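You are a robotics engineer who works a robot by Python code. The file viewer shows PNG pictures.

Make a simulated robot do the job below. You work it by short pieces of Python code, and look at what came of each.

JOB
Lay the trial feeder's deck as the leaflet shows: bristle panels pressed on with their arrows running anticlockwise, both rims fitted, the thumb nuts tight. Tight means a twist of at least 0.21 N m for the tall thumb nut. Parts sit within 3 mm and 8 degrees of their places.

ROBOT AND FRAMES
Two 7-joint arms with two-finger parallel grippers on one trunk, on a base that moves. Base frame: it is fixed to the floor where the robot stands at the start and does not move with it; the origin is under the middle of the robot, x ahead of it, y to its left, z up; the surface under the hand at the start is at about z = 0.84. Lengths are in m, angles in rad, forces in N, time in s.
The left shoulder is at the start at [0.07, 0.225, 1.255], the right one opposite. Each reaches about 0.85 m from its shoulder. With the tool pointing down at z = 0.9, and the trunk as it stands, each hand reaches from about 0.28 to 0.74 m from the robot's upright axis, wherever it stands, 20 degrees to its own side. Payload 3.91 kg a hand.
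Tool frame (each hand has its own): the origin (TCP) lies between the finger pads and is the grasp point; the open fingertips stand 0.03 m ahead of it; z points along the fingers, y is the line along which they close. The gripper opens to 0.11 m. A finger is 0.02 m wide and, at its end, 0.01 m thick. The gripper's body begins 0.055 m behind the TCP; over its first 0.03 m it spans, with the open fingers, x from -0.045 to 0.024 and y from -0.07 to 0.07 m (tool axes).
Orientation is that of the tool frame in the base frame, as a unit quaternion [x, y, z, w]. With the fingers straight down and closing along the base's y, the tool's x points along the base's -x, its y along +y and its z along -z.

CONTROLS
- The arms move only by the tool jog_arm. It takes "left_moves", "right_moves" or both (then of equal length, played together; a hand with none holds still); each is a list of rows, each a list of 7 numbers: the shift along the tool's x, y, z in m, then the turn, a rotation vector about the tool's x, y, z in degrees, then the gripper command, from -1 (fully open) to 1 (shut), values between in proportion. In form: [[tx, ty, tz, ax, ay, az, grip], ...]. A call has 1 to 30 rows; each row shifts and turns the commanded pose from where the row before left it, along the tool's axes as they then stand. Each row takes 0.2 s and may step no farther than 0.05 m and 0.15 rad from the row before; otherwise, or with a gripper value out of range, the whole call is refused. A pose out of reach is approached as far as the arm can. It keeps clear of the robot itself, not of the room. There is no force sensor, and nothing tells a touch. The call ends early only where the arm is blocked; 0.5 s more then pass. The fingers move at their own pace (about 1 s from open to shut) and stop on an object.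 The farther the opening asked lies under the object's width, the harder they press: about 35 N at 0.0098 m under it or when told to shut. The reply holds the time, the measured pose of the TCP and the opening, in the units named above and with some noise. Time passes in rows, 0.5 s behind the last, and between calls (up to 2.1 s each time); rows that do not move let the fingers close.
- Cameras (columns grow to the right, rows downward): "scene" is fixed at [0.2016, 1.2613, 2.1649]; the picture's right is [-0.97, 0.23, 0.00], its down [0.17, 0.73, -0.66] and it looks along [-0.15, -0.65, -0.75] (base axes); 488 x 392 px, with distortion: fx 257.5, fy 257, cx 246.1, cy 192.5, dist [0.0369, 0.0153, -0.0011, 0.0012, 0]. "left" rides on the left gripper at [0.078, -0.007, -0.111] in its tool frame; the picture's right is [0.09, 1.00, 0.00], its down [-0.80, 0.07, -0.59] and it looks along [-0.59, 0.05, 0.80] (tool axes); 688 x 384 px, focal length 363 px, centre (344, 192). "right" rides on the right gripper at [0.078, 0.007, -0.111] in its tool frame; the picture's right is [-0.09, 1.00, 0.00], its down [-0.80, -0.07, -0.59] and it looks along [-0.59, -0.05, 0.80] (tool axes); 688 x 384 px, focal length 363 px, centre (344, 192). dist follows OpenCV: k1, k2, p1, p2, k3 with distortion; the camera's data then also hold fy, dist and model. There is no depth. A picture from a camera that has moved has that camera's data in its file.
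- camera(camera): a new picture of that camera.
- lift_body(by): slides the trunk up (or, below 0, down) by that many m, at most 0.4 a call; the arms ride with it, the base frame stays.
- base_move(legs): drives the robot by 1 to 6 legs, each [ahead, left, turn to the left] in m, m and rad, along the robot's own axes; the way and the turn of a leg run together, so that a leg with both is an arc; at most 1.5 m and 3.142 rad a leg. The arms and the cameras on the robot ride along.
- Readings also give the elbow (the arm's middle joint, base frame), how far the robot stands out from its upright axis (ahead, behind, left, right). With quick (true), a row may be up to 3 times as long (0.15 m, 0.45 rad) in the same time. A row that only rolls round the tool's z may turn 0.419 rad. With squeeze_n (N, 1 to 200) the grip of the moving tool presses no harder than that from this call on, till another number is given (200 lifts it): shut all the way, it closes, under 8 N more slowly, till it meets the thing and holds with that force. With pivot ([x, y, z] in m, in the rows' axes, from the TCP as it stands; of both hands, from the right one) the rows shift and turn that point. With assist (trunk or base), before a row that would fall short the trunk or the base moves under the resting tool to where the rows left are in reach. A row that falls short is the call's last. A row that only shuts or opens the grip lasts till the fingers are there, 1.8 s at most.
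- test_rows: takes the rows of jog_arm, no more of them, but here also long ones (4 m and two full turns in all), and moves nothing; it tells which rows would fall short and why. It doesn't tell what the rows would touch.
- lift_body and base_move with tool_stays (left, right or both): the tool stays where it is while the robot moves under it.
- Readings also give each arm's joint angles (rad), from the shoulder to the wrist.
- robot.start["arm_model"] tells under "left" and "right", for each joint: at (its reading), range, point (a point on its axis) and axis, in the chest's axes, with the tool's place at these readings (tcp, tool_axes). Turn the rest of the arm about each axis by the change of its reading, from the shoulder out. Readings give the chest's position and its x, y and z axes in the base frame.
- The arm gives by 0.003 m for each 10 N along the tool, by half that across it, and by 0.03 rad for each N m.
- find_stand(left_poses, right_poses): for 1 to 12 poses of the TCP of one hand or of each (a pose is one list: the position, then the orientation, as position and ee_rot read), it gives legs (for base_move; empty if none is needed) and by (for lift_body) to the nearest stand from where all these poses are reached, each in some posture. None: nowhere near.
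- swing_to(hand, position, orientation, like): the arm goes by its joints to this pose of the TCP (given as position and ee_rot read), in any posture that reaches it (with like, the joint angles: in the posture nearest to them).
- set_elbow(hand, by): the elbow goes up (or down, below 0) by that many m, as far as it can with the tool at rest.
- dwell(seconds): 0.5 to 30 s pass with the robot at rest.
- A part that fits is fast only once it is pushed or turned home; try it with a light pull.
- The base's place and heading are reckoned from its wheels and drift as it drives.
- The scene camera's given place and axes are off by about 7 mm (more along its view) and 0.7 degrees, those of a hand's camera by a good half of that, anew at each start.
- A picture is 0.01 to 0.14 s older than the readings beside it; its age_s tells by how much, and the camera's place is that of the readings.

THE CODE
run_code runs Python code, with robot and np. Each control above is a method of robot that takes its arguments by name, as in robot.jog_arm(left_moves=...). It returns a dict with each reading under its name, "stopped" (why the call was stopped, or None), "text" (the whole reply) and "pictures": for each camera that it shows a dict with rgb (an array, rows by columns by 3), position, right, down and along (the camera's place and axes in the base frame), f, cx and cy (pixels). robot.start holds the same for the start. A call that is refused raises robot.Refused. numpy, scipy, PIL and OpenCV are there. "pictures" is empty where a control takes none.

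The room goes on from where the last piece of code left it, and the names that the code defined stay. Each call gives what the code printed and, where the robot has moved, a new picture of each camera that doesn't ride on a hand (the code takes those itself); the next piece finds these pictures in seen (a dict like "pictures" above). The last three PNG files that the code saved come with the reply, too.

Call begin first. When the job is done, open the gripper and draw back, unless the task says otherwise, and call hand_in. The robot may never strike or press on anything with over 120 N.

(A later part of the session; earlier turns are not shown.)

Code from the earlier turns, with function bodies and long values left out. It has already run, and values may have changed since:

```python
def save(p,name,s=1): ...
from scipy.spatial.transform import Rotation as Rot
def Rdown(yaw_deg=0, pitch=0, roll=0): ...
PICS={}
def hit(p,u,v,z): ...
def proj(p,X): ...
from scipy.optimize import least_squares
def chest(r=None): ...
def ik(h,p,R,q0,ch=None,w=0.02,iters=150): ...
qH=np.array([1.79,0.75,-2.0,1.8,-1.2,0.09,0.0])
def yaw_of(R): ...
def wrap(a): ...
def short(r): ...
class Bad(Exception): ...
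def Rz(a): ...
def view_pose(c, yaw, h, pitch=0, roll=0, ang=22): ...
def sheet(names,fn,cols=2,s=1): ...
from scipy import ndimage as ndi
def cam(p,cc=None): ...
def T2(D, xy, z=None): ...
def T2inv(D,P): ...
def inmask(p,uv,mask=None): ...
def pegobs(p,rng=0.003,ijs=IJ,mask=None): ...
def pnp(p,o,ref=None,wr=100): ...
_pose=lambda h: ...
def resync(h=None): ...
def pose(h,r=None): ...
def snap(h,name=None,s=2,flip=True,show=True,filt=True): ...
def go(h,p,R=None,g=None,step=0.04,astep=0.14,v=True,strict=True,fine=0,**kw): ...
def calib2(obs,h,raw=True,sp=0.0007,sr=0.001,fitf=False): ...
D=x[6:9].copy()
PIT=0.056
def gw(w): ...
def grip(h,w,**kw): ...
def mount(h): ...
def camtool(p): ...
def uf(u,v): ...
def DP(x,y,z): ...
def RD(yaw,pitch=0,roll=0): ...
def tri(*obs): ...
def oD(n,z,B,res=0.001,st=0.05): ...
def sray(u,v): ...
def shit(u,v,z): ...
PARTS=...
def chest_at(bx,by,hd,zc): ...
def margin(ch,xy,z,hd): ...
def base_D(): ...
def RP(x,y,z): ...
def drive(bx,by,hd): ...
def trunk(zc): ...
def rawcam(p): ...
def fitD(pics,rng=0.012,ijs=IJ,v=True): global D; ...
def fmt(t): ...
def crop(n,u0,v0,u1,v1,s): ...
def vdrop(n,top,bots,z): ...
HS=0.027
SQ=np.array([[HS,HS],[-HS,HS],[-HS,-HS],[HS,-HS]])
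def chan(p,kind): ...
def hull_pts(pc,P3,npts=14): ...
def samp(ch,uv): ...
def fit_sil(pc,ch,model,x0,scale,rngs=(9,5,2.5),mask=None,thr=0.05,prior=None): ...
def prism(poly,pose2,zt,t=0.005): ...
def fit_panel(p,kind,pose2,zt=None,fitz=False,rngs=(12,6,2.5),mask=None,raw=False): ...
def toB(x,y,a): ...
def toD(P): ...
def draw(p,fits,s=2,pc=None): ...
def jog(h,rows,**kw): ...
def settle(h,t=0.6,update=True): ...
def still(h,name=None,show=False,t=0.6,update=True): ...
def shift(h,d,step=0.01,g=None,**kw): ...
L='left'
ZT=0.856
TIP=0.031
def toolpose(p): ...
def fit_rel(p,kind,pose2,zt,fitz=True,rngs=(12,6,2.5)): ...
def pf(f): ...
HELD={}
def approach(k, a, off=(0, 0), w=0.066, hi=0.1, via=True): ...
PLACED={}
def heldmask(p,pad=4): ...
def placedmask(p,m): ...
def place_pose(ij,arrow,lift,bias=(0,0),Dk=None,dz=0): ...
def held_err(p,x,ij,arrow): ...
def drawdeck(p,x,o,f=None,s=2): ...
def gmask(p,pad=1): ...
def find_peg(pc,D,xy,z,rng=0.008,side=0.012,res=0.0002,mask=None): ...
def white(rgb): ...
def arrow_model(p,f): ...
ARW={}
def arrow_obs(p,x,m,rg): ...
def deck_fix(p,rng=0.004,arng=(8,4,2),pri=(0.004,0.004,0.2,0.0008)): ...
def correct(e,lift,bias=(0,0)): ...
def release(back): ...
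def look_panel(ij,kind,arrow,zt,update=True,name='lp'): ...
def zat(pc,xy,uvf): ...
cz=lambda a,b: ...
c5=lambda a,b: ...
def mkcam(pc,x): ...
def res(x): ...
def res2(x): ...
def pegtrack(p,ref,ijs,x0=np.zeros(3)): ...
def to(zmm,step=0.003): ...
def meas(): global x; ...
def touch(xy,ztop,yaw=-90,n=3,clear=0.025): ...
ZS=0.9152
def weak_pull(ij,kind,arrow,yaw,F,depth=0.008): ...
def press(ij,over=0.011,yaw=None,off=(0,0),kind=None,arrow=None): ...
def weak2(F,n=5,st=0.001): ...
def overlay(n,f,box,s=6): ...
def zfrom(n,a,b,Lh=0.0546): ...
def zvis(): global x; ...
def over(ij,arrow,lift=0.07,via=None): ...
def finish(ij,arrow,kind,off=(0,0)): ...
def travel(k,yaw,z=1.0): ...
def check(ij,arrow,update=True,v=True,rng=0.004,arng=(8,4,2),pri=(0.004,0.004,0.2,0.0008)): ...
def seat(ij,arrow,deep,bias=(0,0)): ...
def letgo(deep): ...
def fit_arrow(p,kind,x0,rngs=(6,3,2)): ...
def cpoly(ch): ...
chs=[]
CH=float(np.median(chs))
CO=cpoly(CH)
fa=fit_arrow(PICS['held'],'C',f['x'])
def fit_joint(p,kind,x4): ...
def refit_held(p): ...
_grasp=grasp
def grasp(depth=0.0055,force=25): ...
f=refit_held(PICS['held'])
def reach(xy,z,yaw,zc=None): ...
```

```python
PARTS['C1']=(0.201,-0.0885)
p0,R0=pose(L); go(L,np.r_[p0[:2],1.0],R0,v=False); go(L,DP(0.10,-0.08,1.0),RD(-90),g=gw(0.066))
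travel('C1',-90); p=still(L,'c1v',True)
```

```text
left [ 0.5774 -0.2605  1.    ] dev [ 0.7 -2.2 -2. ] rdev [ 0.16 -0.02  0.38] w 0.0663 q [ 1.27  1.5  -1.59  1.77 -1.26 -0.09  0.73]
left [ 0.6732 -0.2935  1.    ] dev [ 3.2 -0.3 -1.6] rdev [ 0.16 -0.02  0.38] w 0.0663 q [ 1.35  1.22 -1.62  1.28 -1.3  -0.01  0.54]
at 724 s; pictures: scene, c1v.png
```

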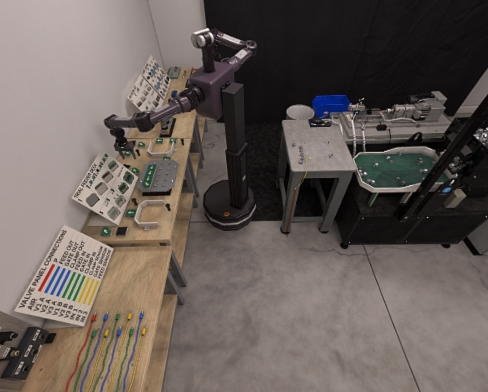

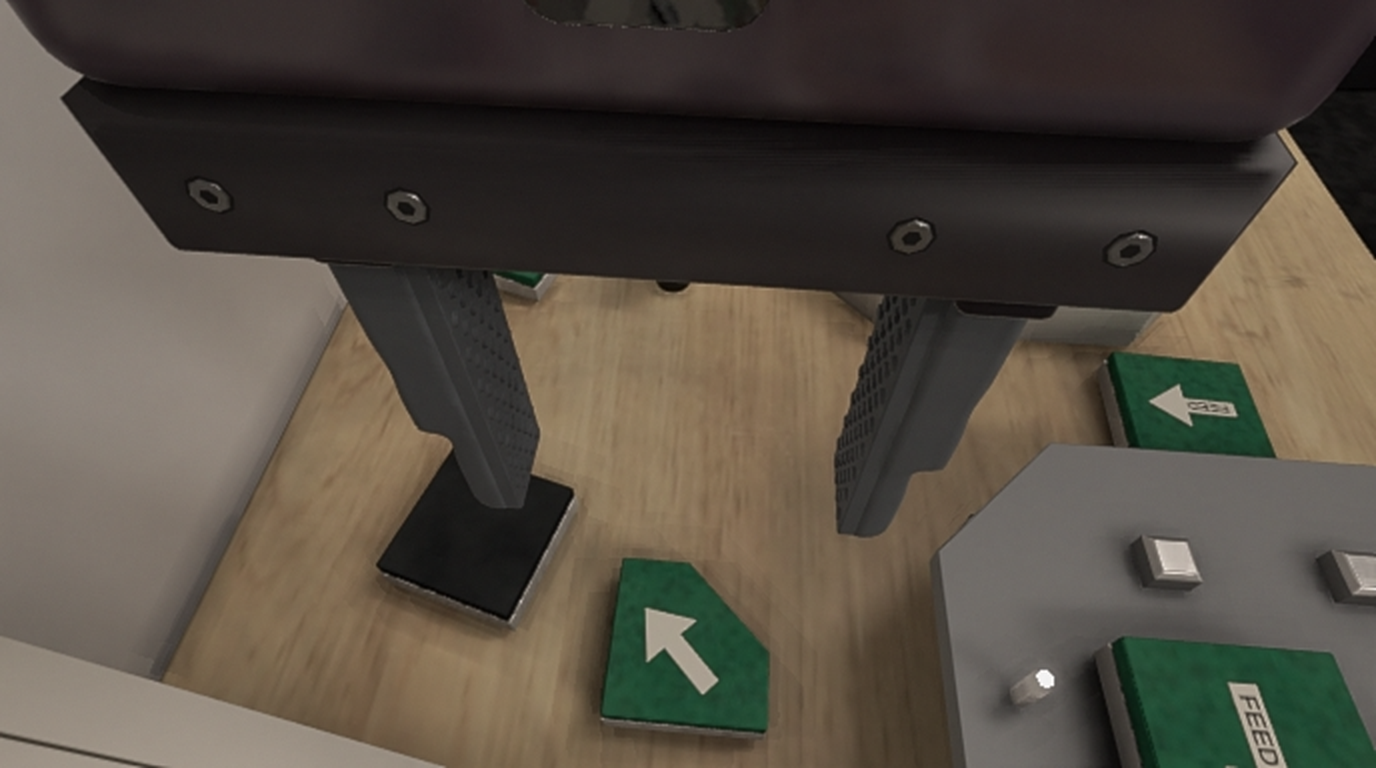

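```python
pc=cam(PICS['c1v'])
for u,v in [(0,636),(445,767)]:
    zs=np.linspace(0.85,1.1,251); P=np.array([np.r_[T2inv(D,hit(pc,*uf(u/2,v/2),z))[0],z] for z in zs]); k=np.abs(P[:,0]-(0.2255+(zs-0.9625)*0.5)).argmin(); print('leaflet edge',P[k])
for u,v in [(165,675),(345,305),(148,670)]: print(T2inv(D,hit(pc,*uf(u/2,v/2),0.839)))
f=approach('C1',90,off=(0,0.012),hi=0.07); f=grasp(0.0055); sheet(HELD['ims'],'z.png')
```

```text
leaflet edge [ 0.2628 -0.0266  1.038 ]
leaflet edge [ 0.2345 -0.0268  0.98  ]
[[ 0.3867 -0.0651]]
[[ 0.3888 -0.2451]]
[[ 0.3936 -0.0662]]
C1 hi [ 0.2016 -0.0885  0.2458] tool [-12.    0.7 100.2] a 90.44 n 61/61/61 rms 0.27
C1 lo [ 0.2015 -0.0871  0.2036] 0.8556 tool [-10.7  -0.2  43.6] a 89.90 n 75/75/75 rms 0.17
held w 0.0539 0.0539 dev [-0.3 -0.9  0. ] tool [-12.   -0.   25.9] a 89.73 n 60/60/80 rms 0.16
joint tool [-10.7  -0.4  23.5] a 90.27 n 66/95/95 rms 0.61 tilt [-1.7  2.3]
at 733 s; pictures: scene, z.png
```

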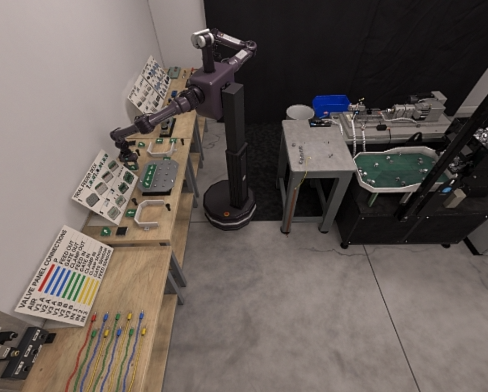

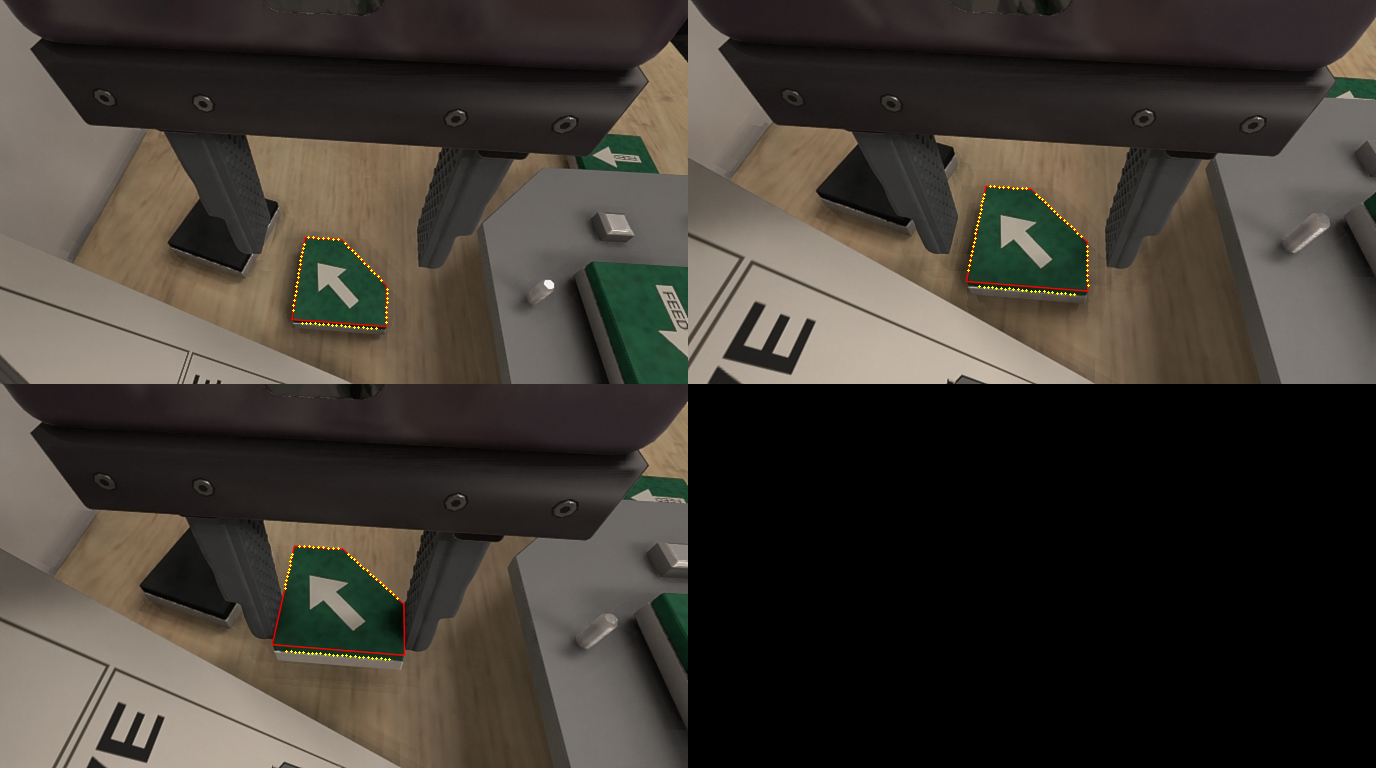

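```python
old=ARW['C']; f1=HELD['f']; new=arrow_model(PICS['ap1'],f1)
for n in ['ap1','held']:
    p=PICS[n]; f=fit_rel(p,'C',f1['x'][:3],f1['x'][3]+(0.03 if n=='held' else 0)); print(n,'sil',pf(f))
    for nm,mod in [('old',old),('new',new)]:
        ARW['C']=mod; print('   ',nm,pf(fit_arrow(p,'C',f['x'])))
```

```text
arrow corners [[16.5, -9.4], [13.9, 9.1], [8.4, 4.2], [-5.3, 17.9], [-10.5, 13.4], [3.0, -1.1], [-1.5, -6.8]]
ap1 sil tool [-10.8  -0.2  43.7] a 89.91 n 75/75/75 rms 0.18
    old tool [-10.9  -0.3  42.5] a 89.76 n 33/33/33 rms 0.09
    new tool [-10.7  -0.2  43.6] a 89.85 n 33/33/33 rms 0.06
held sil tool [-12.   -0.   25.9] a 89.76 n 60/60/80 rms 0.18
    old tool [-12.3   0.1  24.6] a 89.72 n 33/33/33 rms 0.07
    new tool [-12.    0.2  25.5] a 89.92 n 33/33/33 rms 0.07
at 733 s; pictures: none, as the robot has not moved
```

```python
ARW['C']=(new[0]+[0,0.0004],new[1])
def fit_joint(p,kind,x4,tg_=0.0065):
    pc=cam(p); m=gmask(p); poly=CO if kind=='C' else SQ; x=np.array(x4,float); chs=chan(p,kind); chw=white(p['rgb'])
    def W(x,Q3): return np.r_[x[:2],x[3]]+Rz(x[2]).apply(Q3)
    V=np.r_[np.c_[poly,np.full(len(poly),-0.0006)],np.c_[poly,np.full(len(poly),-tg_)]]
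    for rg in (5,3,2):
        hp=hull_pts(pc,W(x,V)); Q=np.array([V[a]*(1-t)+V[b]*t for a,b,t,n in hp]); N=np.array([h[3] for h in hp]); G=[(Q,N,chs,0.05,1.0)]
        if kind in ARW:
            P,Nn=ARW[kind]; P3=np.c_[P,np.zeros(len(P))]; pj=lambda d:proj(pc,W(x,P3+np.c_[d,np.zeros(len(P))]))
            uv=pj(Nn*0); t=pj(np.c_[-Nn[:,1],Nn[:,0]]*0.001)-uv; N=np.c_[t[:,1],-t[:,0]]; N/=np.linalg.norm(N,axis=1)[:,None]; N*=np.sign(((pj(Nn*0.001)-uv)*N).sum(1))[:,None]; G.append((P3,N,chw,0.1,1.5))
        E=[]
        for Q,N,ch,thr,w in G:
            uv=proj(pc,W(x,Q)); ss=np.arange(-rg-1,rg+1.01,0.25); g=-ndi.gaussian_filter1d(samp(ch,uv[:,None]+ss[None,:,None]*N[:,None]),2.5,axis=1,order=1)*4; g[:,:4]=0;g[:,-4:]=0
            tg=uv+ss[g.argmax(1)][:,None]*N; ok=(g.max(1)>thr)&inmask(pc,tg,m); E.append((Q[ok],N[ok],tg[ok],np.full(ok.sum(),w)))
        Q,N,tg,w=[np.concatenate(a) for a in zip(*E)]
        s=least_squares(lambda x:((proj(pc,W(x,Q))-tg)*N).sum(1)*w,x,loss='soft_l1',f_scale=0.7,x_scale=[.001,.001,1,.002]); x=s.x
    tp,tR=toolpose(p); e=s.fun/w
    return dict(x=x[:4],tilt=np.zeros(2),t=tR.inv().apply(np.r_[x[:2],x[3]]-tp),a=wrap(x[2]-yaw_of(tR)),n=len(e),N=len(e),inl=int((np.abs(e)<0.8).sum()),rms=float(np.sqrt(np.mean(np.minimum(e**2,1)))),tgt=tg,P3=W(x,V))
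f=refit_held(PICS['held']); print(pf(f)); HELD['t']=f['t']; HELD['ah']=f['a']
p0,R0=pose(L); go(L,np.r_[p0[:2],0.96],R0,v=False); go(L,DP(0.12,-0.10,1.01),R0,v=False)
over((1,-2),90); seat((1,-2),90,False,(0,-0.3)); finish((1,-2),90,'C')
```

```text
tool [-12.8   0.2  26. ] a 89.80 n 94/94/94 rms 0.15
left [ 0.5144 -0.2779  1.0112] dev [-1.5  1.  -0.3] rdev [-0.1   0.13 -0.37] w 0.0539 q [ 1.19  1.58 -1.52  2.03 -1.27 -0.14  2.47]
err [-0.87 -0.24 29.02 -0.09] deck off [ 2.1  0.   0.2 -1.4] slip [ 0.4  0.  -0.6] 90/90 lm [(0, 0), (0, -1), (0, -2), ((1, 0), 32, 0.26), ((1, 1), 32, 0.26), ((1, -1), 15, 0.46)]
err [ 0.51 -0.84 20.3  -0.06] deck off [ 1.8  1.8  0.1 -1.6] slip [ 0.5  0.  -0.9] 88/88 lm [(0, 0), (0, -1), (0, -2), ((1, 0), 32, 0.25), ((1, 1), 24, 0.27), ((1, -1), 16, 0.42)]
err [-0.17 -0.6   5.58 -0.08] deck off [ 1.4  1.2  0.2 -2.3] slip [ 0.5 -0.  -1. ] 84/84 lm [(0, 0), (0, -1), (0, -2), ((1, 0), 32, 0.27), ((1, 1), 16, 0.3), ((1, -1), 13, 0.36)]
give 0.6
press: top read 0.9152 give 9.0
at 754 s; pictures: scene, sheet.png
```

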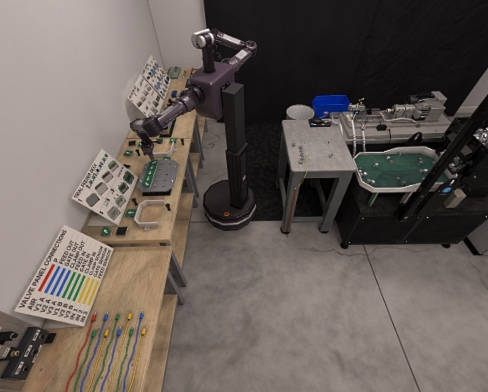

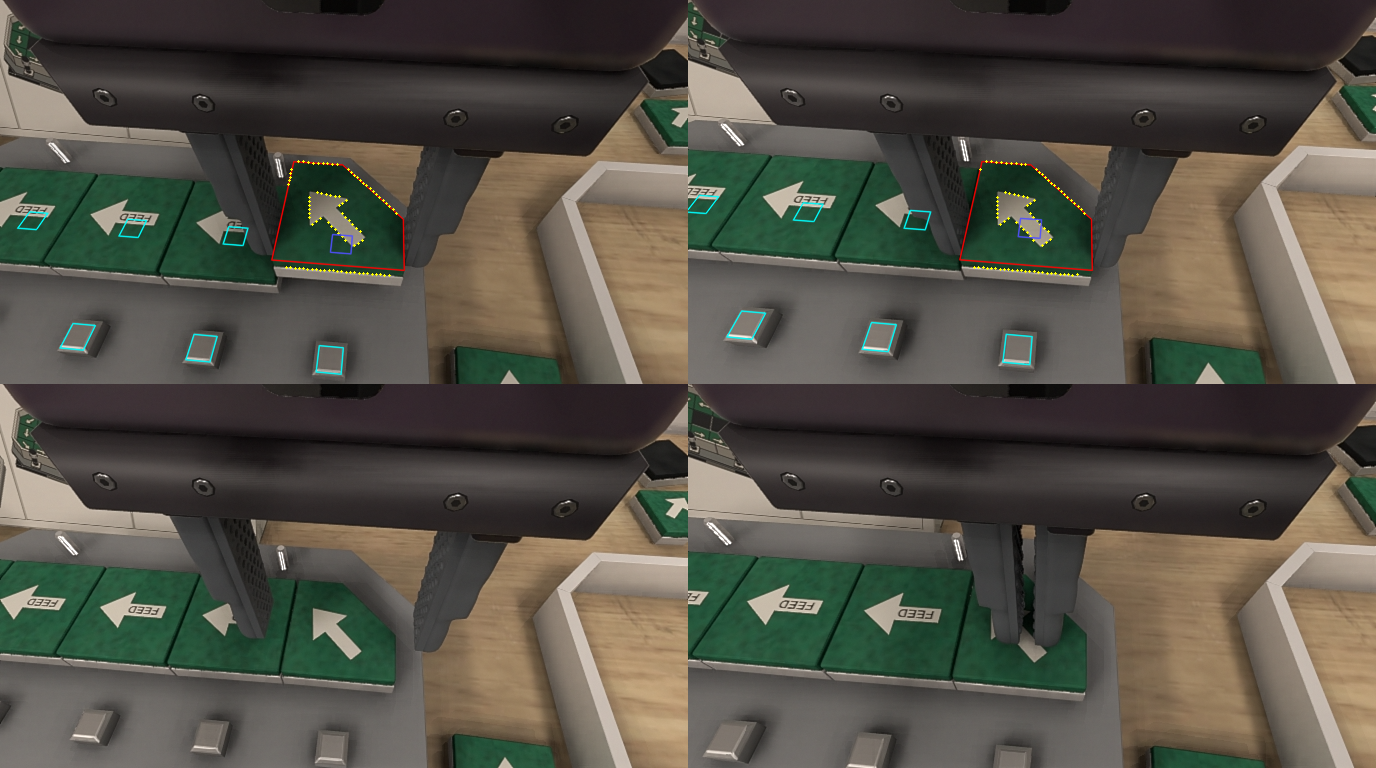

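```python
def pulltest(ij,kind,arrow,yaw,off=(0,0),pull=(0.7,1.3,1.9)):
    xy=np.array(ij)*PIT+off
    go(L,DP(*xy,ZS+TIP+0.03),v=False); go(L,DP(*xy,ZS+TIP+0.03),RD(yaw),g=gw(0.066),v=False); settle(L)
    go(L,DP(*xy,ZS+TIP+0.008),RD(yaw),step=0.01,v=False); p=still(L); HELD['t']=None; x,o=deck_fix(p)
    go(L,T2(x[:3],xy,ZS+x[3]+TIP-0.007)[0],Rdown(x[2]+yaw),step=0.006,v=False); settle(L)
    jog(L,[[0,0,0,0,0,0,gw(0.04)]],squeeze_n=25); settle(L,0.8,False); z0=pose(L)[0][2]; ref=snap(L,filt=False); out=[]
    for d in pull:
        shift(L,[0,0,z0+d/1000-pose(L)[0][2]]); settle(L,0.5,False); p=snap(L,filt=False)
        pr=dict(p,position=ref['position'],right=ref['right'],down=ref['down'],along=ref['along'])
        sav=PLACED[ij]; PLACED[ij]=(None,arrow); xa,_=deck_fix(ref,pri=(0.004,0.004,0.2,0.004)); xb,_=deck_fix(pr,pri=(0.004,0.004,0.2,0.004)); PLACED[ij]=sav
        out.append((d,round((xa[3]-xb[3])*1000,2),round((_pose(L)[0][2]-ref['tcp_raw'][0][2])*1000,1)))
    shift(L,[0,0,z0-pose(L)[0][2]]); jog(L,[[0,0,0,0,0,0,gw(0.064)]]); settle(L,0.6,False); shift(L,[0,0,0.03],0.008); print(ij,'pull, rise seen, rise read',out)
pulltest((1,-2),'C',90,-90,off=(0,0.012))
```

```text
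(1, -2) pull, rise seen, rise read [(0.7, np.float64(-0.04), np.float64(0.0)), (1.3, np.float64(-0.18), np.float64(0.0)), (1.9, np.float64(-0.05), np.float64(0.0))]
at 770 s; pictures: scene
```

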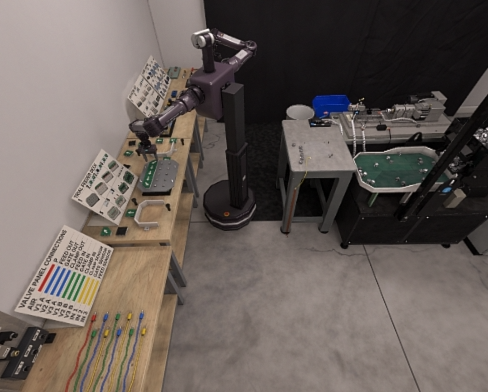

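```python
pulltest((1,0),'S',90,-90)
go(L,DP(0.10,-0.10,1.04),RD(-12),v=False); trunk(1.32)
go(L,DP(0.2,-0.13,1.0),RD(-12),v=False)
travel('K1',-12,0.985)
f=approach('K1',0,hi=0.07); f=grasp(0.0055); sheet(HELD['ims'],'z.png')
```

```text
(1, 0) pull, rise seen, rise read [(0.7, np.float64(-0.02), np.float64(0.0)), (1.3, np.float64(0.0), np.float64(0.0)), (1.9, np.float64(-0.01), np.float64(0.0))]
left [ 0.75   -0.3526  0.985 ] dev [-0.6  0.6 -1. ] rdev [0.36 0.03 0.18] w 0.066 q [ 1.54  0.83 -1.89  0.72 -1.33  0.23  1.76]
K1 hi [  0.2854  -0.1239 -15.2603] tool [  2.9   1.9 100.4] a -3.62 n 71/71/71 rms 0.24
K1 lo [  0.2841  -0.1235 -15.3047] 0.8573 tool [ 2.4 -0.4 40.8] a 0.12 n 88/88/88 rms 0.12
held w 0.0539 0.0539 dev [-0.  -0.2  1.1] tool [ 0.4  0.1 26.9] a -0.26 n 69/69/93 rms 0.12
joint tool [-0.2  0.1 26.9] a -0.25 n 67/67/67 rms 0.17 tilt [0. 0.]
at 802 s; pictures: scene, z.png
```

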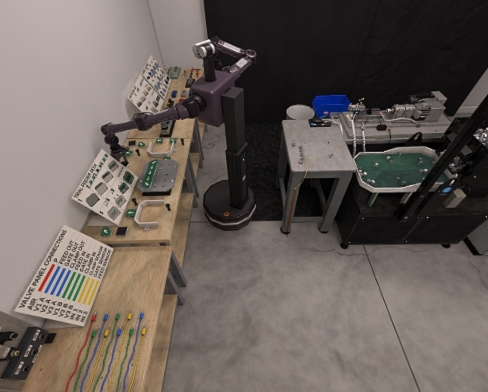

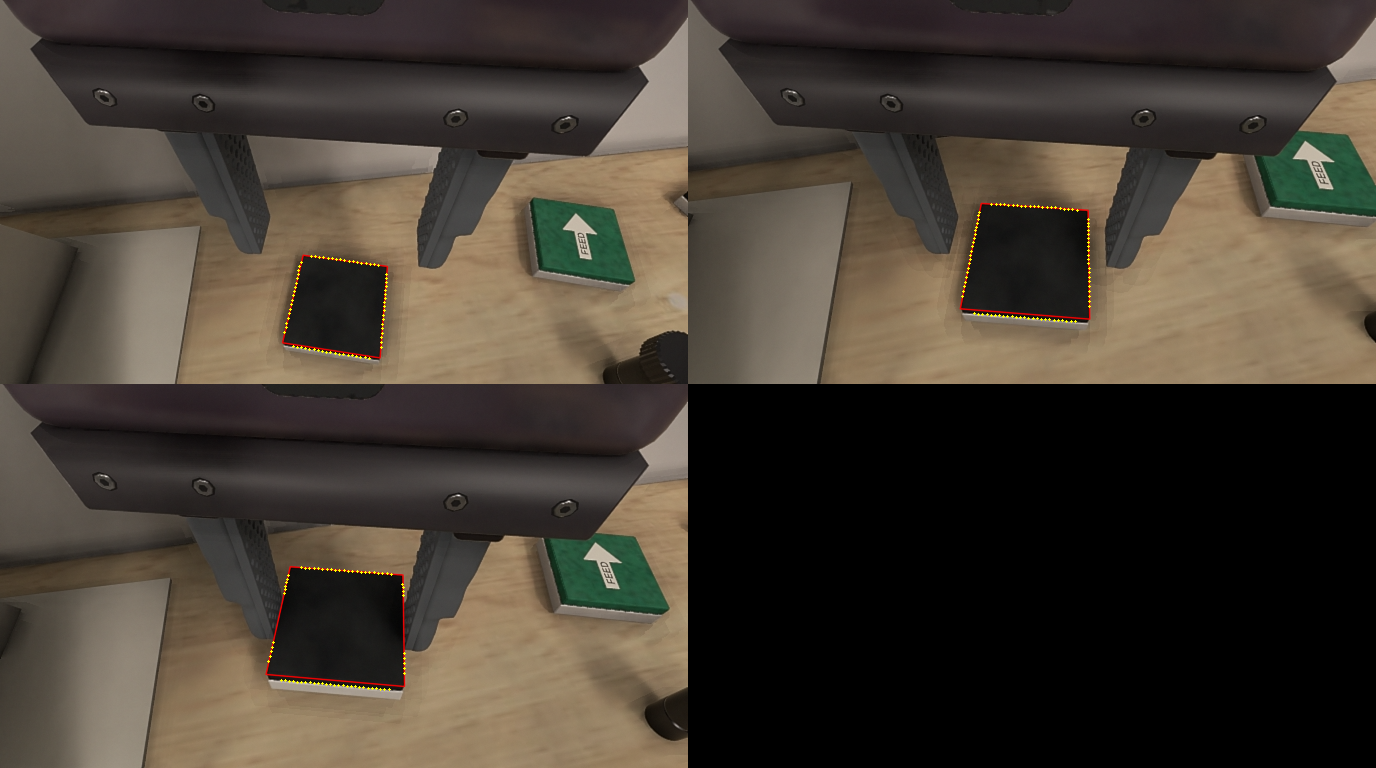

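```python
trunk(1.385); print(pose(L)[0])
over((0,0),0,via=(0.12,-0.12)); seat((0,0),0,True,(-0.3,0)); finish((0,0),0,'K')
```

```text
[ 0.7462 -0.3496  0.9824]
left [ 0.4998 -0.1585  1.0121] dev [-3.7  0.3 -0. ] rdev [ 0.21 -0.14  0.39] w 0.0539 q [ 1.32  1.91 -1.79  2.04 -1.11 -0.14  2.15]
err [ 1.94 -1.19 29.89  0.04] deck off [ 0.4  1.3  0.2 -0.4] slip [ 0.2 -0.  -0.6] 67/68 lm [(0, 2), (0, 1), (0, -1), (0, -2), ((1, 0), 17, 0.44), ((1, 2), 33, 0.41), ((1, -2), 33, 0.28)]
err [-0.77  0.7  20.38  0.05] deck off [ 0.8 -0.1  0.2 -1.8] slip [ 0.2 -0.1 -0.5] 62/65 lm [(0, 2), (0, 1), (0, -1), (0, -2), ((1, 0), 32, 0.4), ((1, 1), 7, 0.38), ((1, 2), 31, 0.49), ((1, -2), 33, 0.24)]
err [-0.02 -0.39  0.5   0.03] deck off [ 0.4  2.   0.2 -2.1] slip [ 1.  -0.3 -3.1] 49/70 lm [(0, 2), (0, -1), (0, -2), (-1, 2), ((1, 0), 16, 0.37), ((1, 2), 14, 0.48), ((1, -2), 21, 0.18)]
give 2.2
Traceback (most recent call last):
  File "code79", line 3, in <module>
    over((0,0),0,via=(0.12,-0.12)); seat((0,0),0,True,(-0.3,0)); finish((0,0),0,'K')
                                    ~~~~^^^^^^^^^^^^^^^^^^^^^^^
  File "code67", line 18, in seat
    if give>(4.5 if deep else 3) or HELD['slip'][2]<-2: sheet(ims,'sheet.png'); raise Bad('not down')
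                                                                                ^^^^^^^^^^^^^^^^^^^^^
Bad: not down
at 814 s; pictures: scene, sheet.png
```

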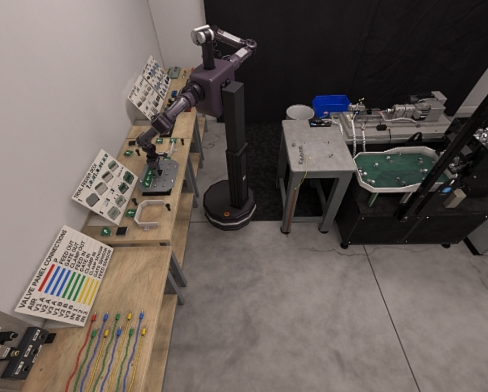

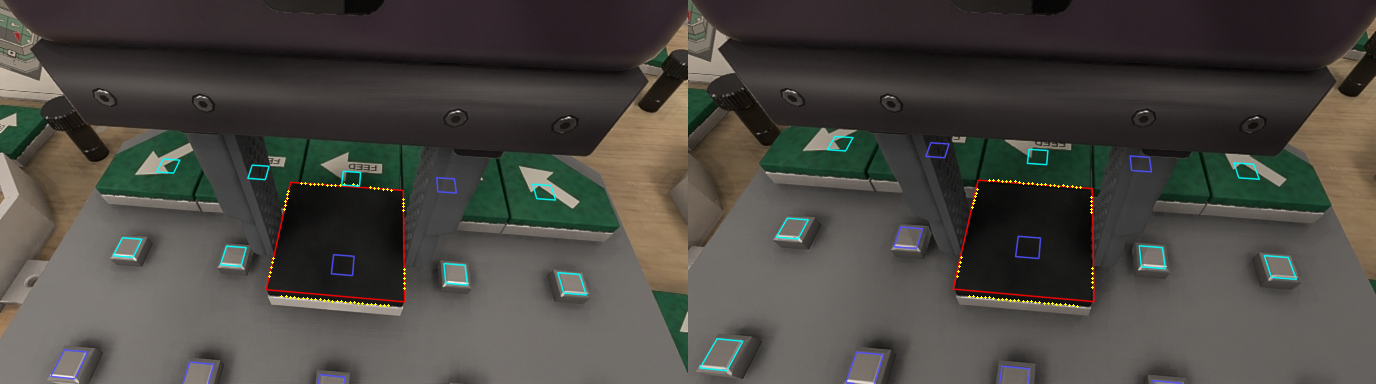

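```python
letgo(True); finish((0,0),0,'K')
def seat(ij,arrow,deep,bias=(0,0)):
    pp,R=place_pose(ij,arrow,0.028); go(L,pp,R,step=0.015,v=False)
    e=check(ij,arrow)
    if np.abs(e[:2]).max()>4 or abs(e[3])>2: save(drawdeck(*HELD['last']),'z.png'); raise Bad('off')
    for it in range(3):
        correct(e,20.5,bias); e=check(ij,arrow)
        if np.abs(e[:2]-bias).max()<0.8 and abs(e[3])<0.6: break
    ims=[drawdeck(*HELD['last'],s=1)]; HELD['ims2']=ims
    depth=31.1-HELD['t'][2]*1000; goal=-2.0 if deep else depth-1.0
    correct(e,goal,bias); e=check(ij,arrow,False); ims.append(drawdeck(*HELD['last'],s=1)); f=HELD['last'][3]
    give=(_pose(L)[0][2]-pose(L)[0][2])*1000; print('give',round(give,1))
    if give>(4.5 if deep else 3.5) or (HELD['slip'][2]<-2.5 and HELD['kind']!='K'): sheet(ims,'sheet.png'); raise Bad('not down')
    letgo(deep)
for bx,by,hd in [(-0.445,-0.45,-40),(-0.445,-0.50,-45),(-0.445,-0.42,-45)]:
  for zc in [1.33,1.38]:
    ch=chest_at(bx,by,hd,zc); print(bx,by,hd,zc,' '.join('%s %.2f/%.2f'%(k,margin(ch,PARTS[k],0.88,hd),margin(ch,PARTS[k],0.99,hd)) for k in ['K2','S3','C3','S4','S5','S6']),'|',' '.join('%.2f/%.2f'%(margin(ch,v,0.93,hd),margin(ch,v,1.01,hd)) for v in [(0,-0.056),(0,-0.112),(-0.056,0),(-0.056,-0.112)]))
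```

```text
press: top read 0.9167 give 10.5
-0.445 -0.45 -40 1.33 K2 0.37/0.27 S3 0.47/0.24 C3 0.47/0.23 S4 0.45/0.20 S5 0.45/0.18 S6 0.42/0.24 | 0.27/0.15 0.32/0.18 0.14/-1.00 0.20/0.02
-0.445 -0.45 -40 1.38 K2 0.09/0.36 S3 0.39/0.35 C3 0.57/0.34 S4 0.57/0.32 S5 0.58/0.30 S6 0.38/0.33 | 0.36/0.22 0.38/0.26 0.24/0.08 0.33/0.13
-0.445 -0.5 -45 1.33 K2 0.48/0.24 S3 0.48/0.20 C3 0.50/0.17 S4 0.51/0.14 S5 0.37/0.12 S6 0.36/0.13 | 0.17/0.05 0.18/0.04 0.08/-1.00 0.09/-1.00
-0.445 -0.5 -45 1.38 K2 0.42/0.35 S3 0.44/0.36 C3 0.57/0.32 S4 0.58/0.31 S5 0.50/0.22 S6 0.17/0.23 | 0.26/0.12 0.29/0.12 0.17/0.03 0.21/0.02
-0.445 -0.42 -45 1.33 K2 0.44/0.26 S3 0.50/0.22 C3 0.47/0.21 S4 0.46/0.19 S5 0.46/0.17 S6 0.39/0.19 | 0.19/0.05 0.24/0.09 0.08/-1.00 0.15/-1.00
-0.445 -0.42 -45 1.38 K2 0.26/0.35 S3 0.47/0.35 C3 0.57/0.33 S4 0.58/0.31 S5 0.59/0.30 S6 0.33/0.29 | 0.31/0.13 0.36/0.18 0.19/0.01 0.29/0.07
at 825 s; pictures: scene, sheet.png
```

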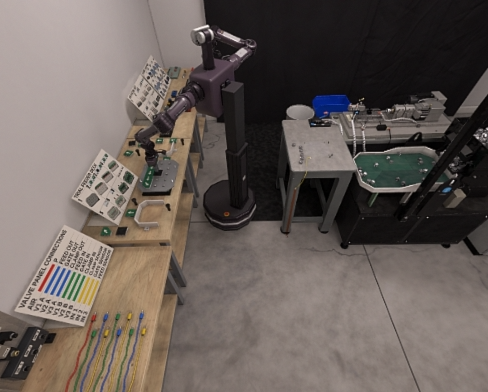

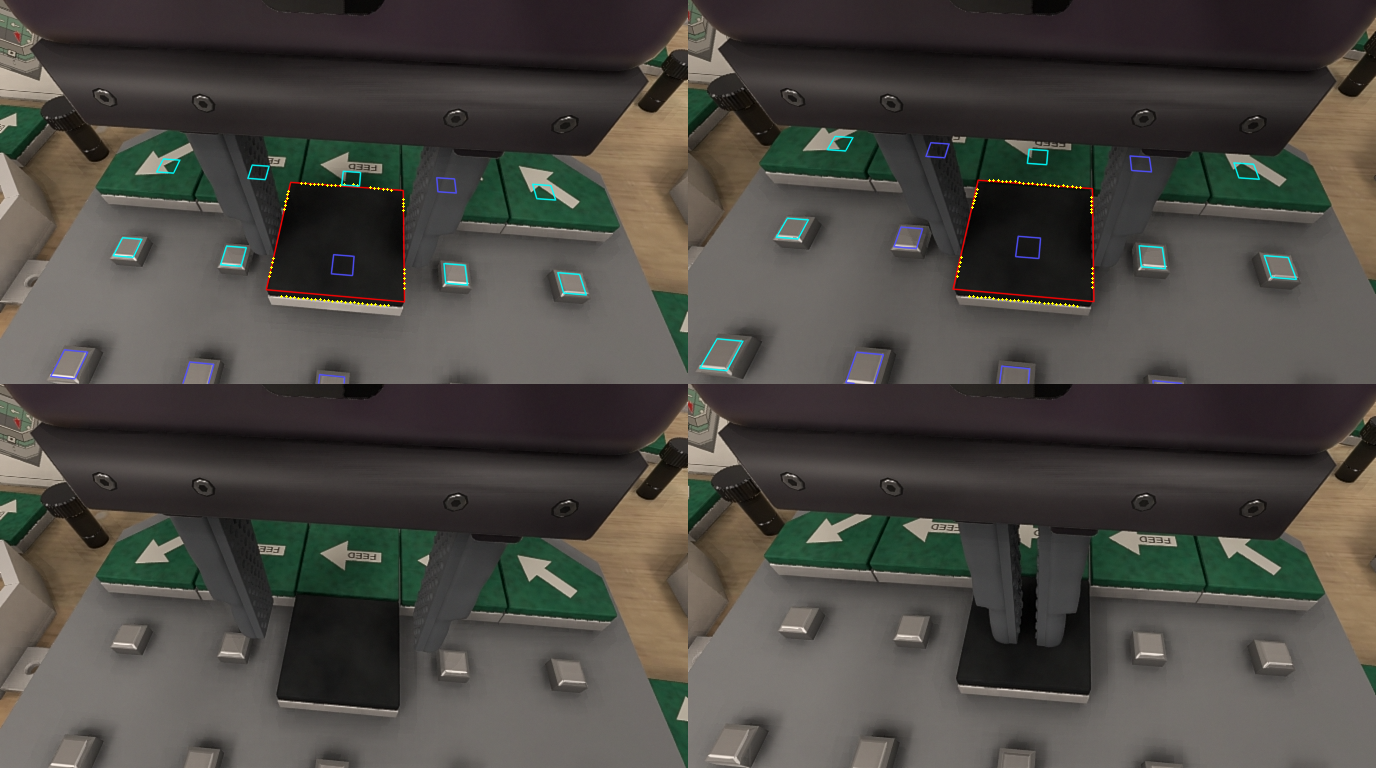

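```python
def topvis(p):
    x,o=deck_fix(p,pri=(0.004,0.004,0.2,0.003)); return (toolpose(p)[0][2]-TIP-ZS-x[3])*1000,len(o)
print('top by camera, mm over seat',topvis(PICS['press']))
_press=press
def press(ij,over=0.011,**kw):
    p=_press(ij,over,**kw); print('   top by camera',topvis(p)); return p
def relocate(views,big=True):
    global D
    ps=[]
    for xy,yw,hh in views:
        p,R=view_pose(DP(*xy,0.91),D[2]+yw,hh); go(L,p,R,v=False); ps.append(still(L))
    for rng,arng,pri in ([(0.014,(22,12,6,3),(0.02,0.02,2,0.0008))] if big else [])+[(0.004,(6,3,2),(0.01,0.01,1,0.0008))]:
        xs=[deck_fix(p,rng,arng,pri) for p in ps]; X=np.array([a[0] for a in xs]); print(((X-np.r_[D,0])*[1000,1000,1,1000]).round(2).tolist(),[len(a[1]) for a in xs]); D=np.median(X,0)[:3]
    sheet([drawdeck(p,a[0],a[1],None,1) for p,a in zip(ps,xs)],'z.png'); print('D',D,'base',base_D())
go(L,DP(0,0,1.05),RD(-60),g=gw(0.066),v=False)
drive(-0.445,-0.44,-40)
relocate([((0.0,-0.03),-60,0.21),((0,-0.03),-180,0.21)])
```

```text
top by camera, mm over seat (np.float64(1.0690340317052547), 9)
base [ -0.4447  -0.4423 -40.5248] [0.453, 0.265, 0.573, 0.58]
[[2.32, -0.57, -0.09, -0.44], [2.47, -0.18, 0.08, -1.07]] [7, 9]
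[[-0.09, -0.17, -0.09, -0.42], [0.09, 0.21, 0.07, -1.06]] [7, 9]
D [  0.5024  -0.1588 -14.2089] base [ -0.447   -0.4427 -40.5085]
at 838 s; pictures: scene, z.png
```

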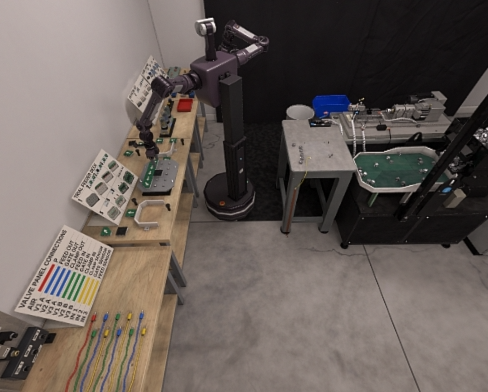

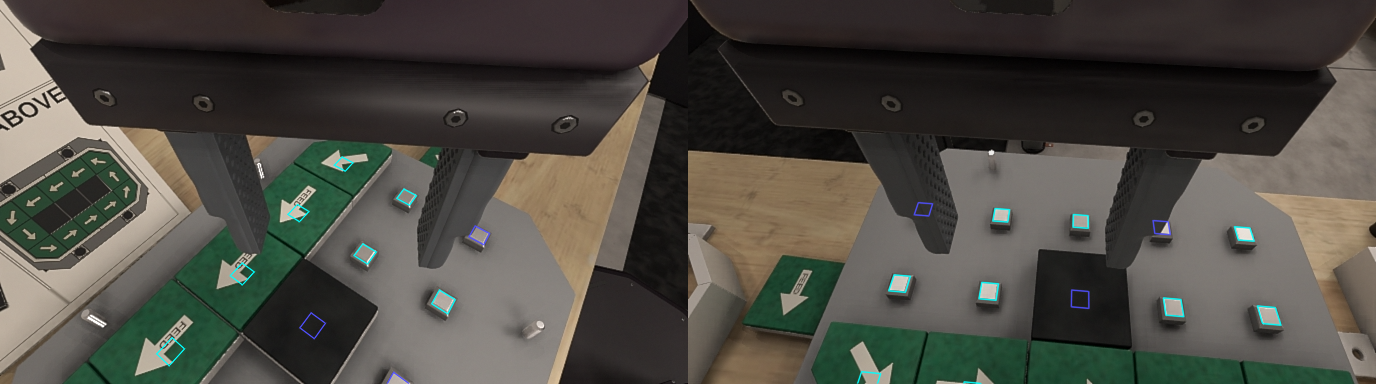

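```python
_=press((0,0),0.009,yaw=-180); _=press((1,0),0.009,yaw=-180); _=press((0,0),0.009,yaw=-180)
pulltest((0,0),'K',0,-180)
```

```text
press: top read 0.9144 give 8.2
   top by camera (np.float64(1.0712202068000998), 13)
press: top read 0.9152 give 9.0
   top by camera (np.float64(1.2960803117486164), 9)
press: top read 0.9140 give 7.8
   top by camera (np.float64(1.1244364927423955), 13)
(0, 0) pull, rise seen, rise read [(0.7, np.float64(-0.03), np.float64(0.0)), (1.3, np.float64(-0.02), np.float64(0.0)), (1.9, np.float64(0.0), np.float64(0.0))]
at 876 s; pictures: scene
```

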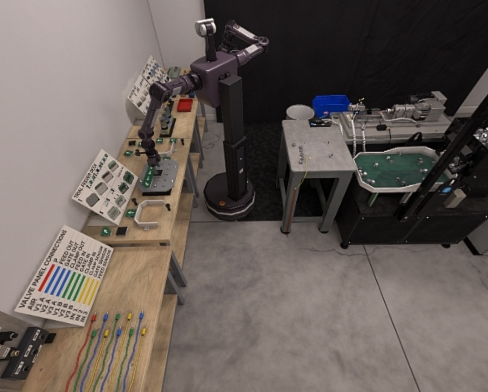

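```python
go(L,DP(0.08,-0.2,1.05),RD(-60),g=gw(0.066),v=False); trunk(1.335)
go(L,DP(0.25,-0.40,1.0),RD(13))
travel('K2',13,0.985)
f=approach('K2',0,hi=0.07); f=grasp(0.0058); sheet(HELD['ims'],'z.png')
```

```text
left [ 0.6466 -0.6079  1.    ] dev [1.5 0.2 1.5] rdev [0.12 0.11 0.29] w 0.066 q [ 1.34  1.12 -1.45  1.2  -1.45 -0.07  2.58]
left [ 0.7061 -0.6457  0.985 ] dev [ 1.  -2.8  1.6] rdev [ 0.23 -0.    0.06] w 0.066 q [ 1.44  0.78 -1.66  0.59 -1.38  0.09  2.33]
K2 hi [ 0.3147 -0.4207 12.7824] tool [  3.6   3.9 102.3] a -0.24 n 71/71/71 rms 0.17
K2 lo [ 0.3145 -0.4207 12.8267] 0.8548 tool [ 0.3  0.3 44.1] a -0.26 n 85/85/85 rms 0.11
held w 0.0542 0.0542 dev [ 0.4  0.6 -1.9] tool [ 0.7  0.  23. ] a -0.09 n 68/68/94 rms 0.15
joint tool [ 0.2  0.1 23. ] a -0.05 n 67/67/67 rms 0.17 tilt [0. 0.]
at 897 s; pictures: scene, z.png
```

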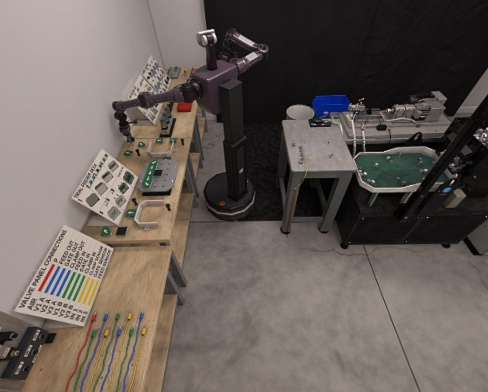

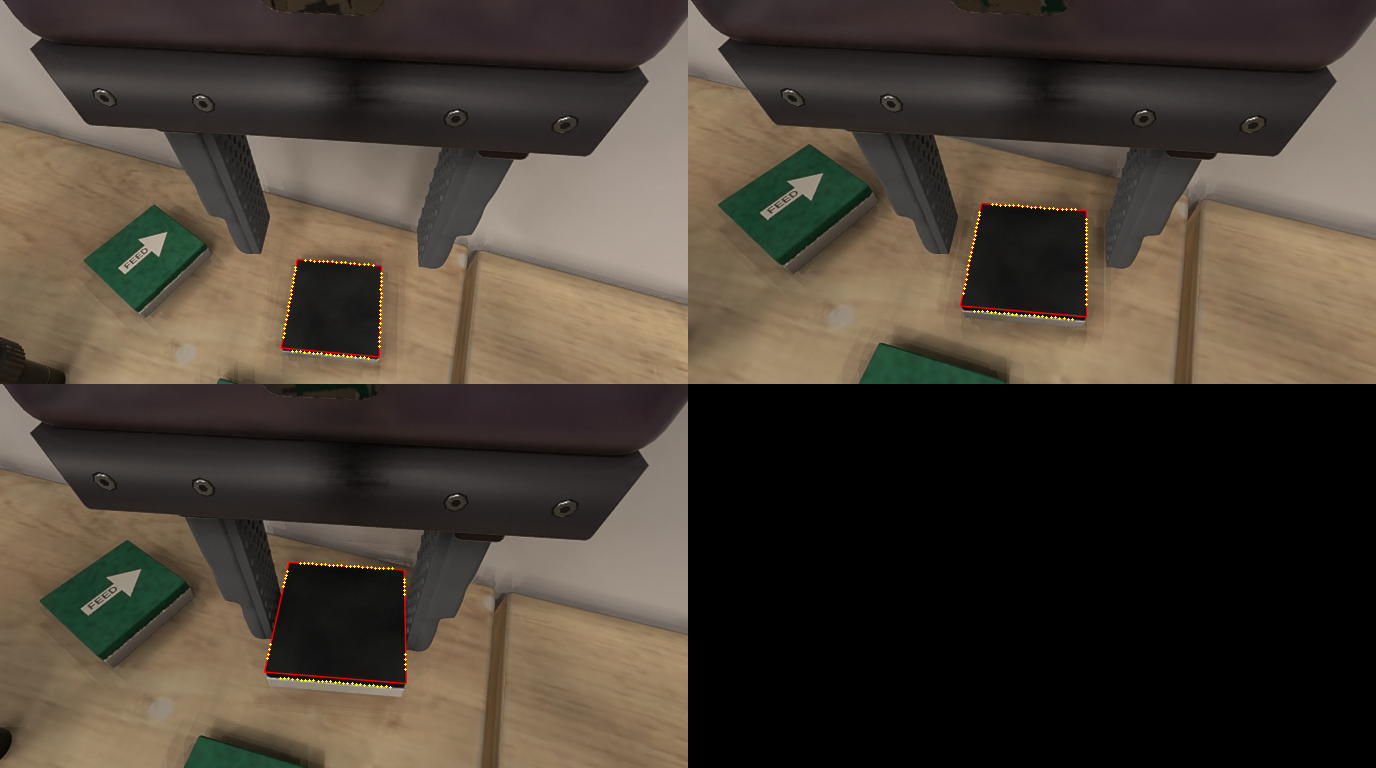

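```python
def tune_close(depth,force=25):
    kind=HELD['kind']; a=HELD['a']
    for it in range(3):
        p=still(L,'pre'); tp,tR=toolpose(p); P0=np.r_[T2((tp[0],tp[1],yaw_of(tR)+a),-np.array(HELD['off']))[0],yaw_of(tR)+a]
        f=fit_rel(p,kind,P0,tp[2]-TIP+depth); f=fit_joint(p,kind,f['x']); d=0.0311-f['t'][2]; print('   depth %.1f'%(d*1000),pf(f))
        if abs(d-depth)<0.0008: break
        shift(L,[0,0,float(np.clip(d-depth,-0.003,0.004))])
    jog(L,[[0,0,0,0,0,0,gw(0.040)]],squeeze_n=force); settle(L,0.6)
    shift(L,[0,0,0.03],0.01); p=still(L,'held'); HELD['t']=f['t']; HELD['ah']=f['a']
    f=refit_held(p); HELD['t']=f['t']; HELD['ah']=f['a']; HELD['ims'].append(draw(p,[f],1)); print('held w',p['w'],pf(f)); return f
def grasp(depth=0.005,force=25):
    P=HELD['P']; a=HELD['a']; zt=0.5*(P[3]+ZT)
    if abs(P[3]-ZT)>0.004: raise Bad('height?')
    R=Rdown(P[2]-a); pp=T2(P,HELD['off'],zt+TIP-depth)[0]
    go(L,np.r_[pp[:2],pose(L)[0][2]-0.004],R,v=False); go(L,pp,R,step=0.008,v=False)
    return tune_close(depth,force)
shift(L,[0,0,-0.029],0.008); settle(L,0.5,False); jog(L,[[0,0,0,0,0,0,gw(0.066)]]); settle(L,0.5,False); shift(L,[0,0,0.002])
f=tune_close(0.005)
trunk(1.40); print(pose(L)[0])
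over((0,-1),180,via=(0.12,-0.25)); seat((0,-1),180,False,(-0.3,-0.3)); finish((0,-1),180,'K')
```

```text
depth 4.2 tool [ 0.1  0.4 26.9] a -0.11 n 92/92/92 rms 0.19
   depth 4.2 tool [ 0.1  0.4 26.9] a -0.10 n 92/92/92 rms 0.19
   depth 5.6 tool [-0.3 -0.4 25.5] a -0.15 n 92/92/92 rms 0.18
held w 0.0539 tool [-0.3  0.1 25.6] a -0.10 n 68/68/68 rms 0.18
[ 0.7052 -0.6444  0.9802]
left [ 0.489  -0.2131  1.0108] dev [-1.5 -1.6 -3. ] rdev [-0.03 -0.23  0.1 ] w 0.0539 q [ 0.72  2.19 -1.81  1.94 -0.51  0.13 -1.1 ]
err [-0.42  1.38 28.81 -0.01] deck off [-0.3 -0.8  0.1 -0.8] slip [0.  0.1 0.3] 64/64 lm [(0, 1), (0, -2), (-1, 2), (-1, 1), ((1, -1), 14, 0.35), ((1, -2), 21, 0.29)]
err [-0.44  0.33 20.42  0.01] deck off [ 0.7 -1.3  0.1 -1. ] slip [-0.   0.1  0.3] 64/64 lm [(0, 1), (0, -2), (-1, 2), (-1, 1), ((1, -1), 15, 0.37), ((1, -2), 23, 0.27)]
err [-0.25 -0.42  6.07  0.12] deck off [-0.2 -0.9  0.2  0.2] slip [0.1 0.1 0.2] 60/60 lm [(0, 1), (-1, 2), (-1, 1), (-1, -1), ((1, 0), 7, 0.74), ((1, -1), 18, 0.39), ((1, -2), 26, 0.27)]
give 1.8
press: top read 0.9143 give 8.1
   top by camera (np.float64(0.5872540880340386), 9)
at 937 s; pictures: scene, sheet.png
```

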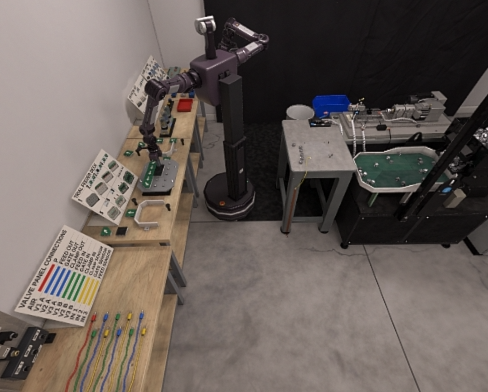

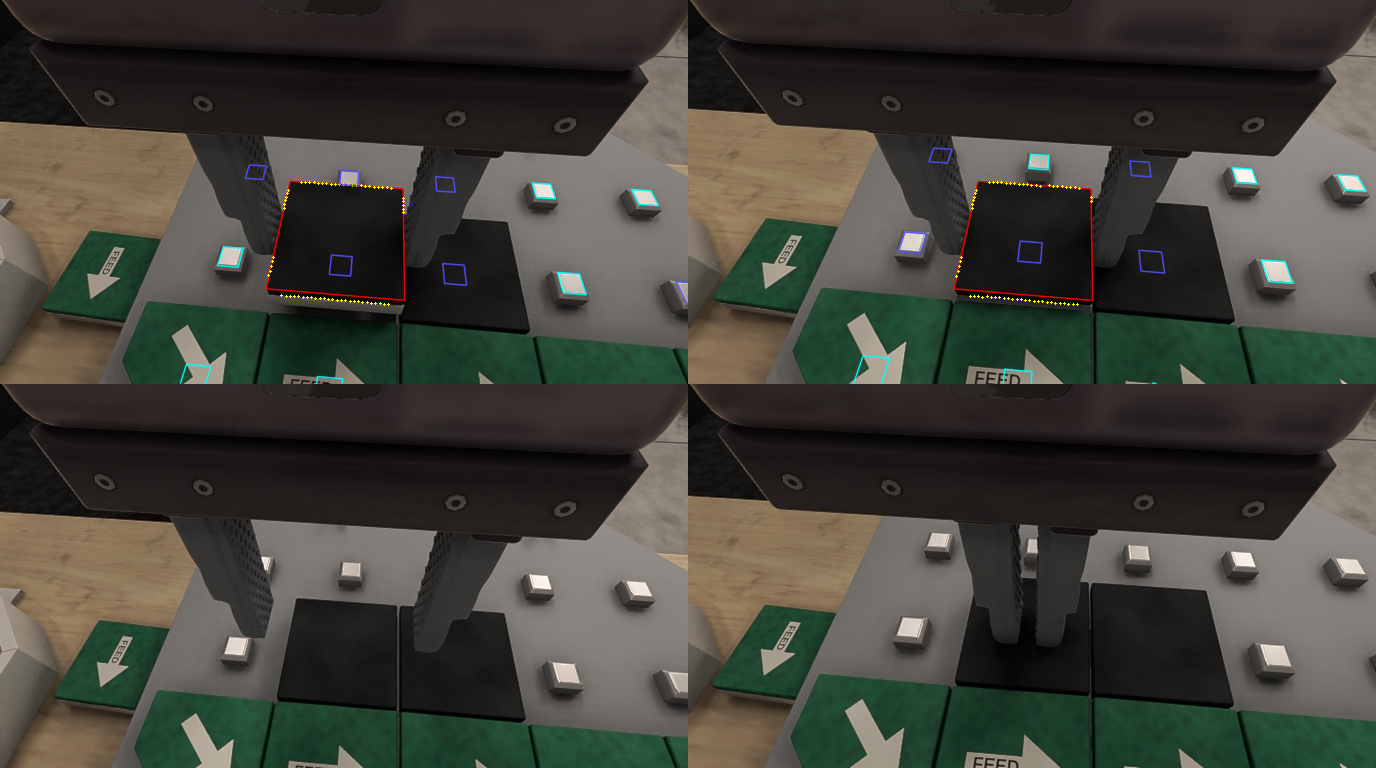

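```python
go(L,DP(0.08,-0.2,1.04),RD(-15),g=gw(0.066),v=False); trunk(1.345)
travel('S3',-15,0.985)
f=approach('S3',0,hi=0.07); f=grasp(); sheet(HELD['ims'],'z.png')
trunk(1.40)
over((0,-2),0,via=(0.12,-0.25)); seat((0,-2),0,False,(-0.3,-0.3)); finish((0,-2),0,'S')
```

```text
left [ 0.7313 -0.5179  0.985 ] dev [ 0.6 -1.   1.3] rdev [-0.2  -0.3  -0.11] w 0.0662 q [ 1.38  1.12 -1.63  0.81 -1.33  0.09  1.72]
S3 hi [  0.3085  -0.2906 -18.066 ] tool [  2.2   0.8 102.4] a -3.11 n 70/70/70 rms 0.16
S3 lo [  0.3095  -0.2908 -18.1783] 0.8563 tool [-0.3  1.3 42.7] a -0.46 n 86/86/86 rms 0.14
   depth 5.6 tool [ 1.2  0.6 25.5] a -0.04 n 124/125/125 rms 0.37
held w 0.0541 tool [ 1.1  0.2 25.4] a -0.29 n 100/100/100 rms 0.39
left [ 0.4759 -0.2678  1.0106] dev [-0.5 -1.   1. ] rdev [0.01 0.11 0.03] w 0.0541 q [ 1.02  2.21 -1.84  2.05 -0.79 -0.02  2.07]
err [-1.38  0.52 28.79  0.11] deck off [ 0.6 -0.9 -0.  -1.6] slip [ 0.6 -0.  -1.4] 74/80 lm [(0, 1), ((1, 0), 32, 0.33), ((1, 1), 32, 0.33), ((1, -1), 6, 0.29), ((1, 2), 11, 0.73), ((1, -2), 19, 0.16)]
err [-0.03 -0.69 21.05  0.06] deck off [ 1.  -1.6 -0.1 -0.6] slip [ 0.6 -0.  -1.4] 73/79 lm [((1, 0), 32, 0.31), ((1, 1), 32, 0.3), ((1, -1), 5, 0.4), ((1, 2), 5, 0.99), ((1, -2), 27, 0.17)]
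err [-0.37  0.07  6.03  0.17] deck off [ 0.8 -0.5 -0.2 -0.7] slip [ 0.7 -0.  -1.6] 76/77 lm [(-1, 0), ((1, 0), 17, 0.25), ((1, 1), 32, 0.32), ((1, -2), 24, 0.19)]
give 1.9
press: top read 0.9139 give 7.7
   top by camera (np.float64(0.7577327803316928), 4)
at 981 s; pictures: scene, z.png, sheet.png
```

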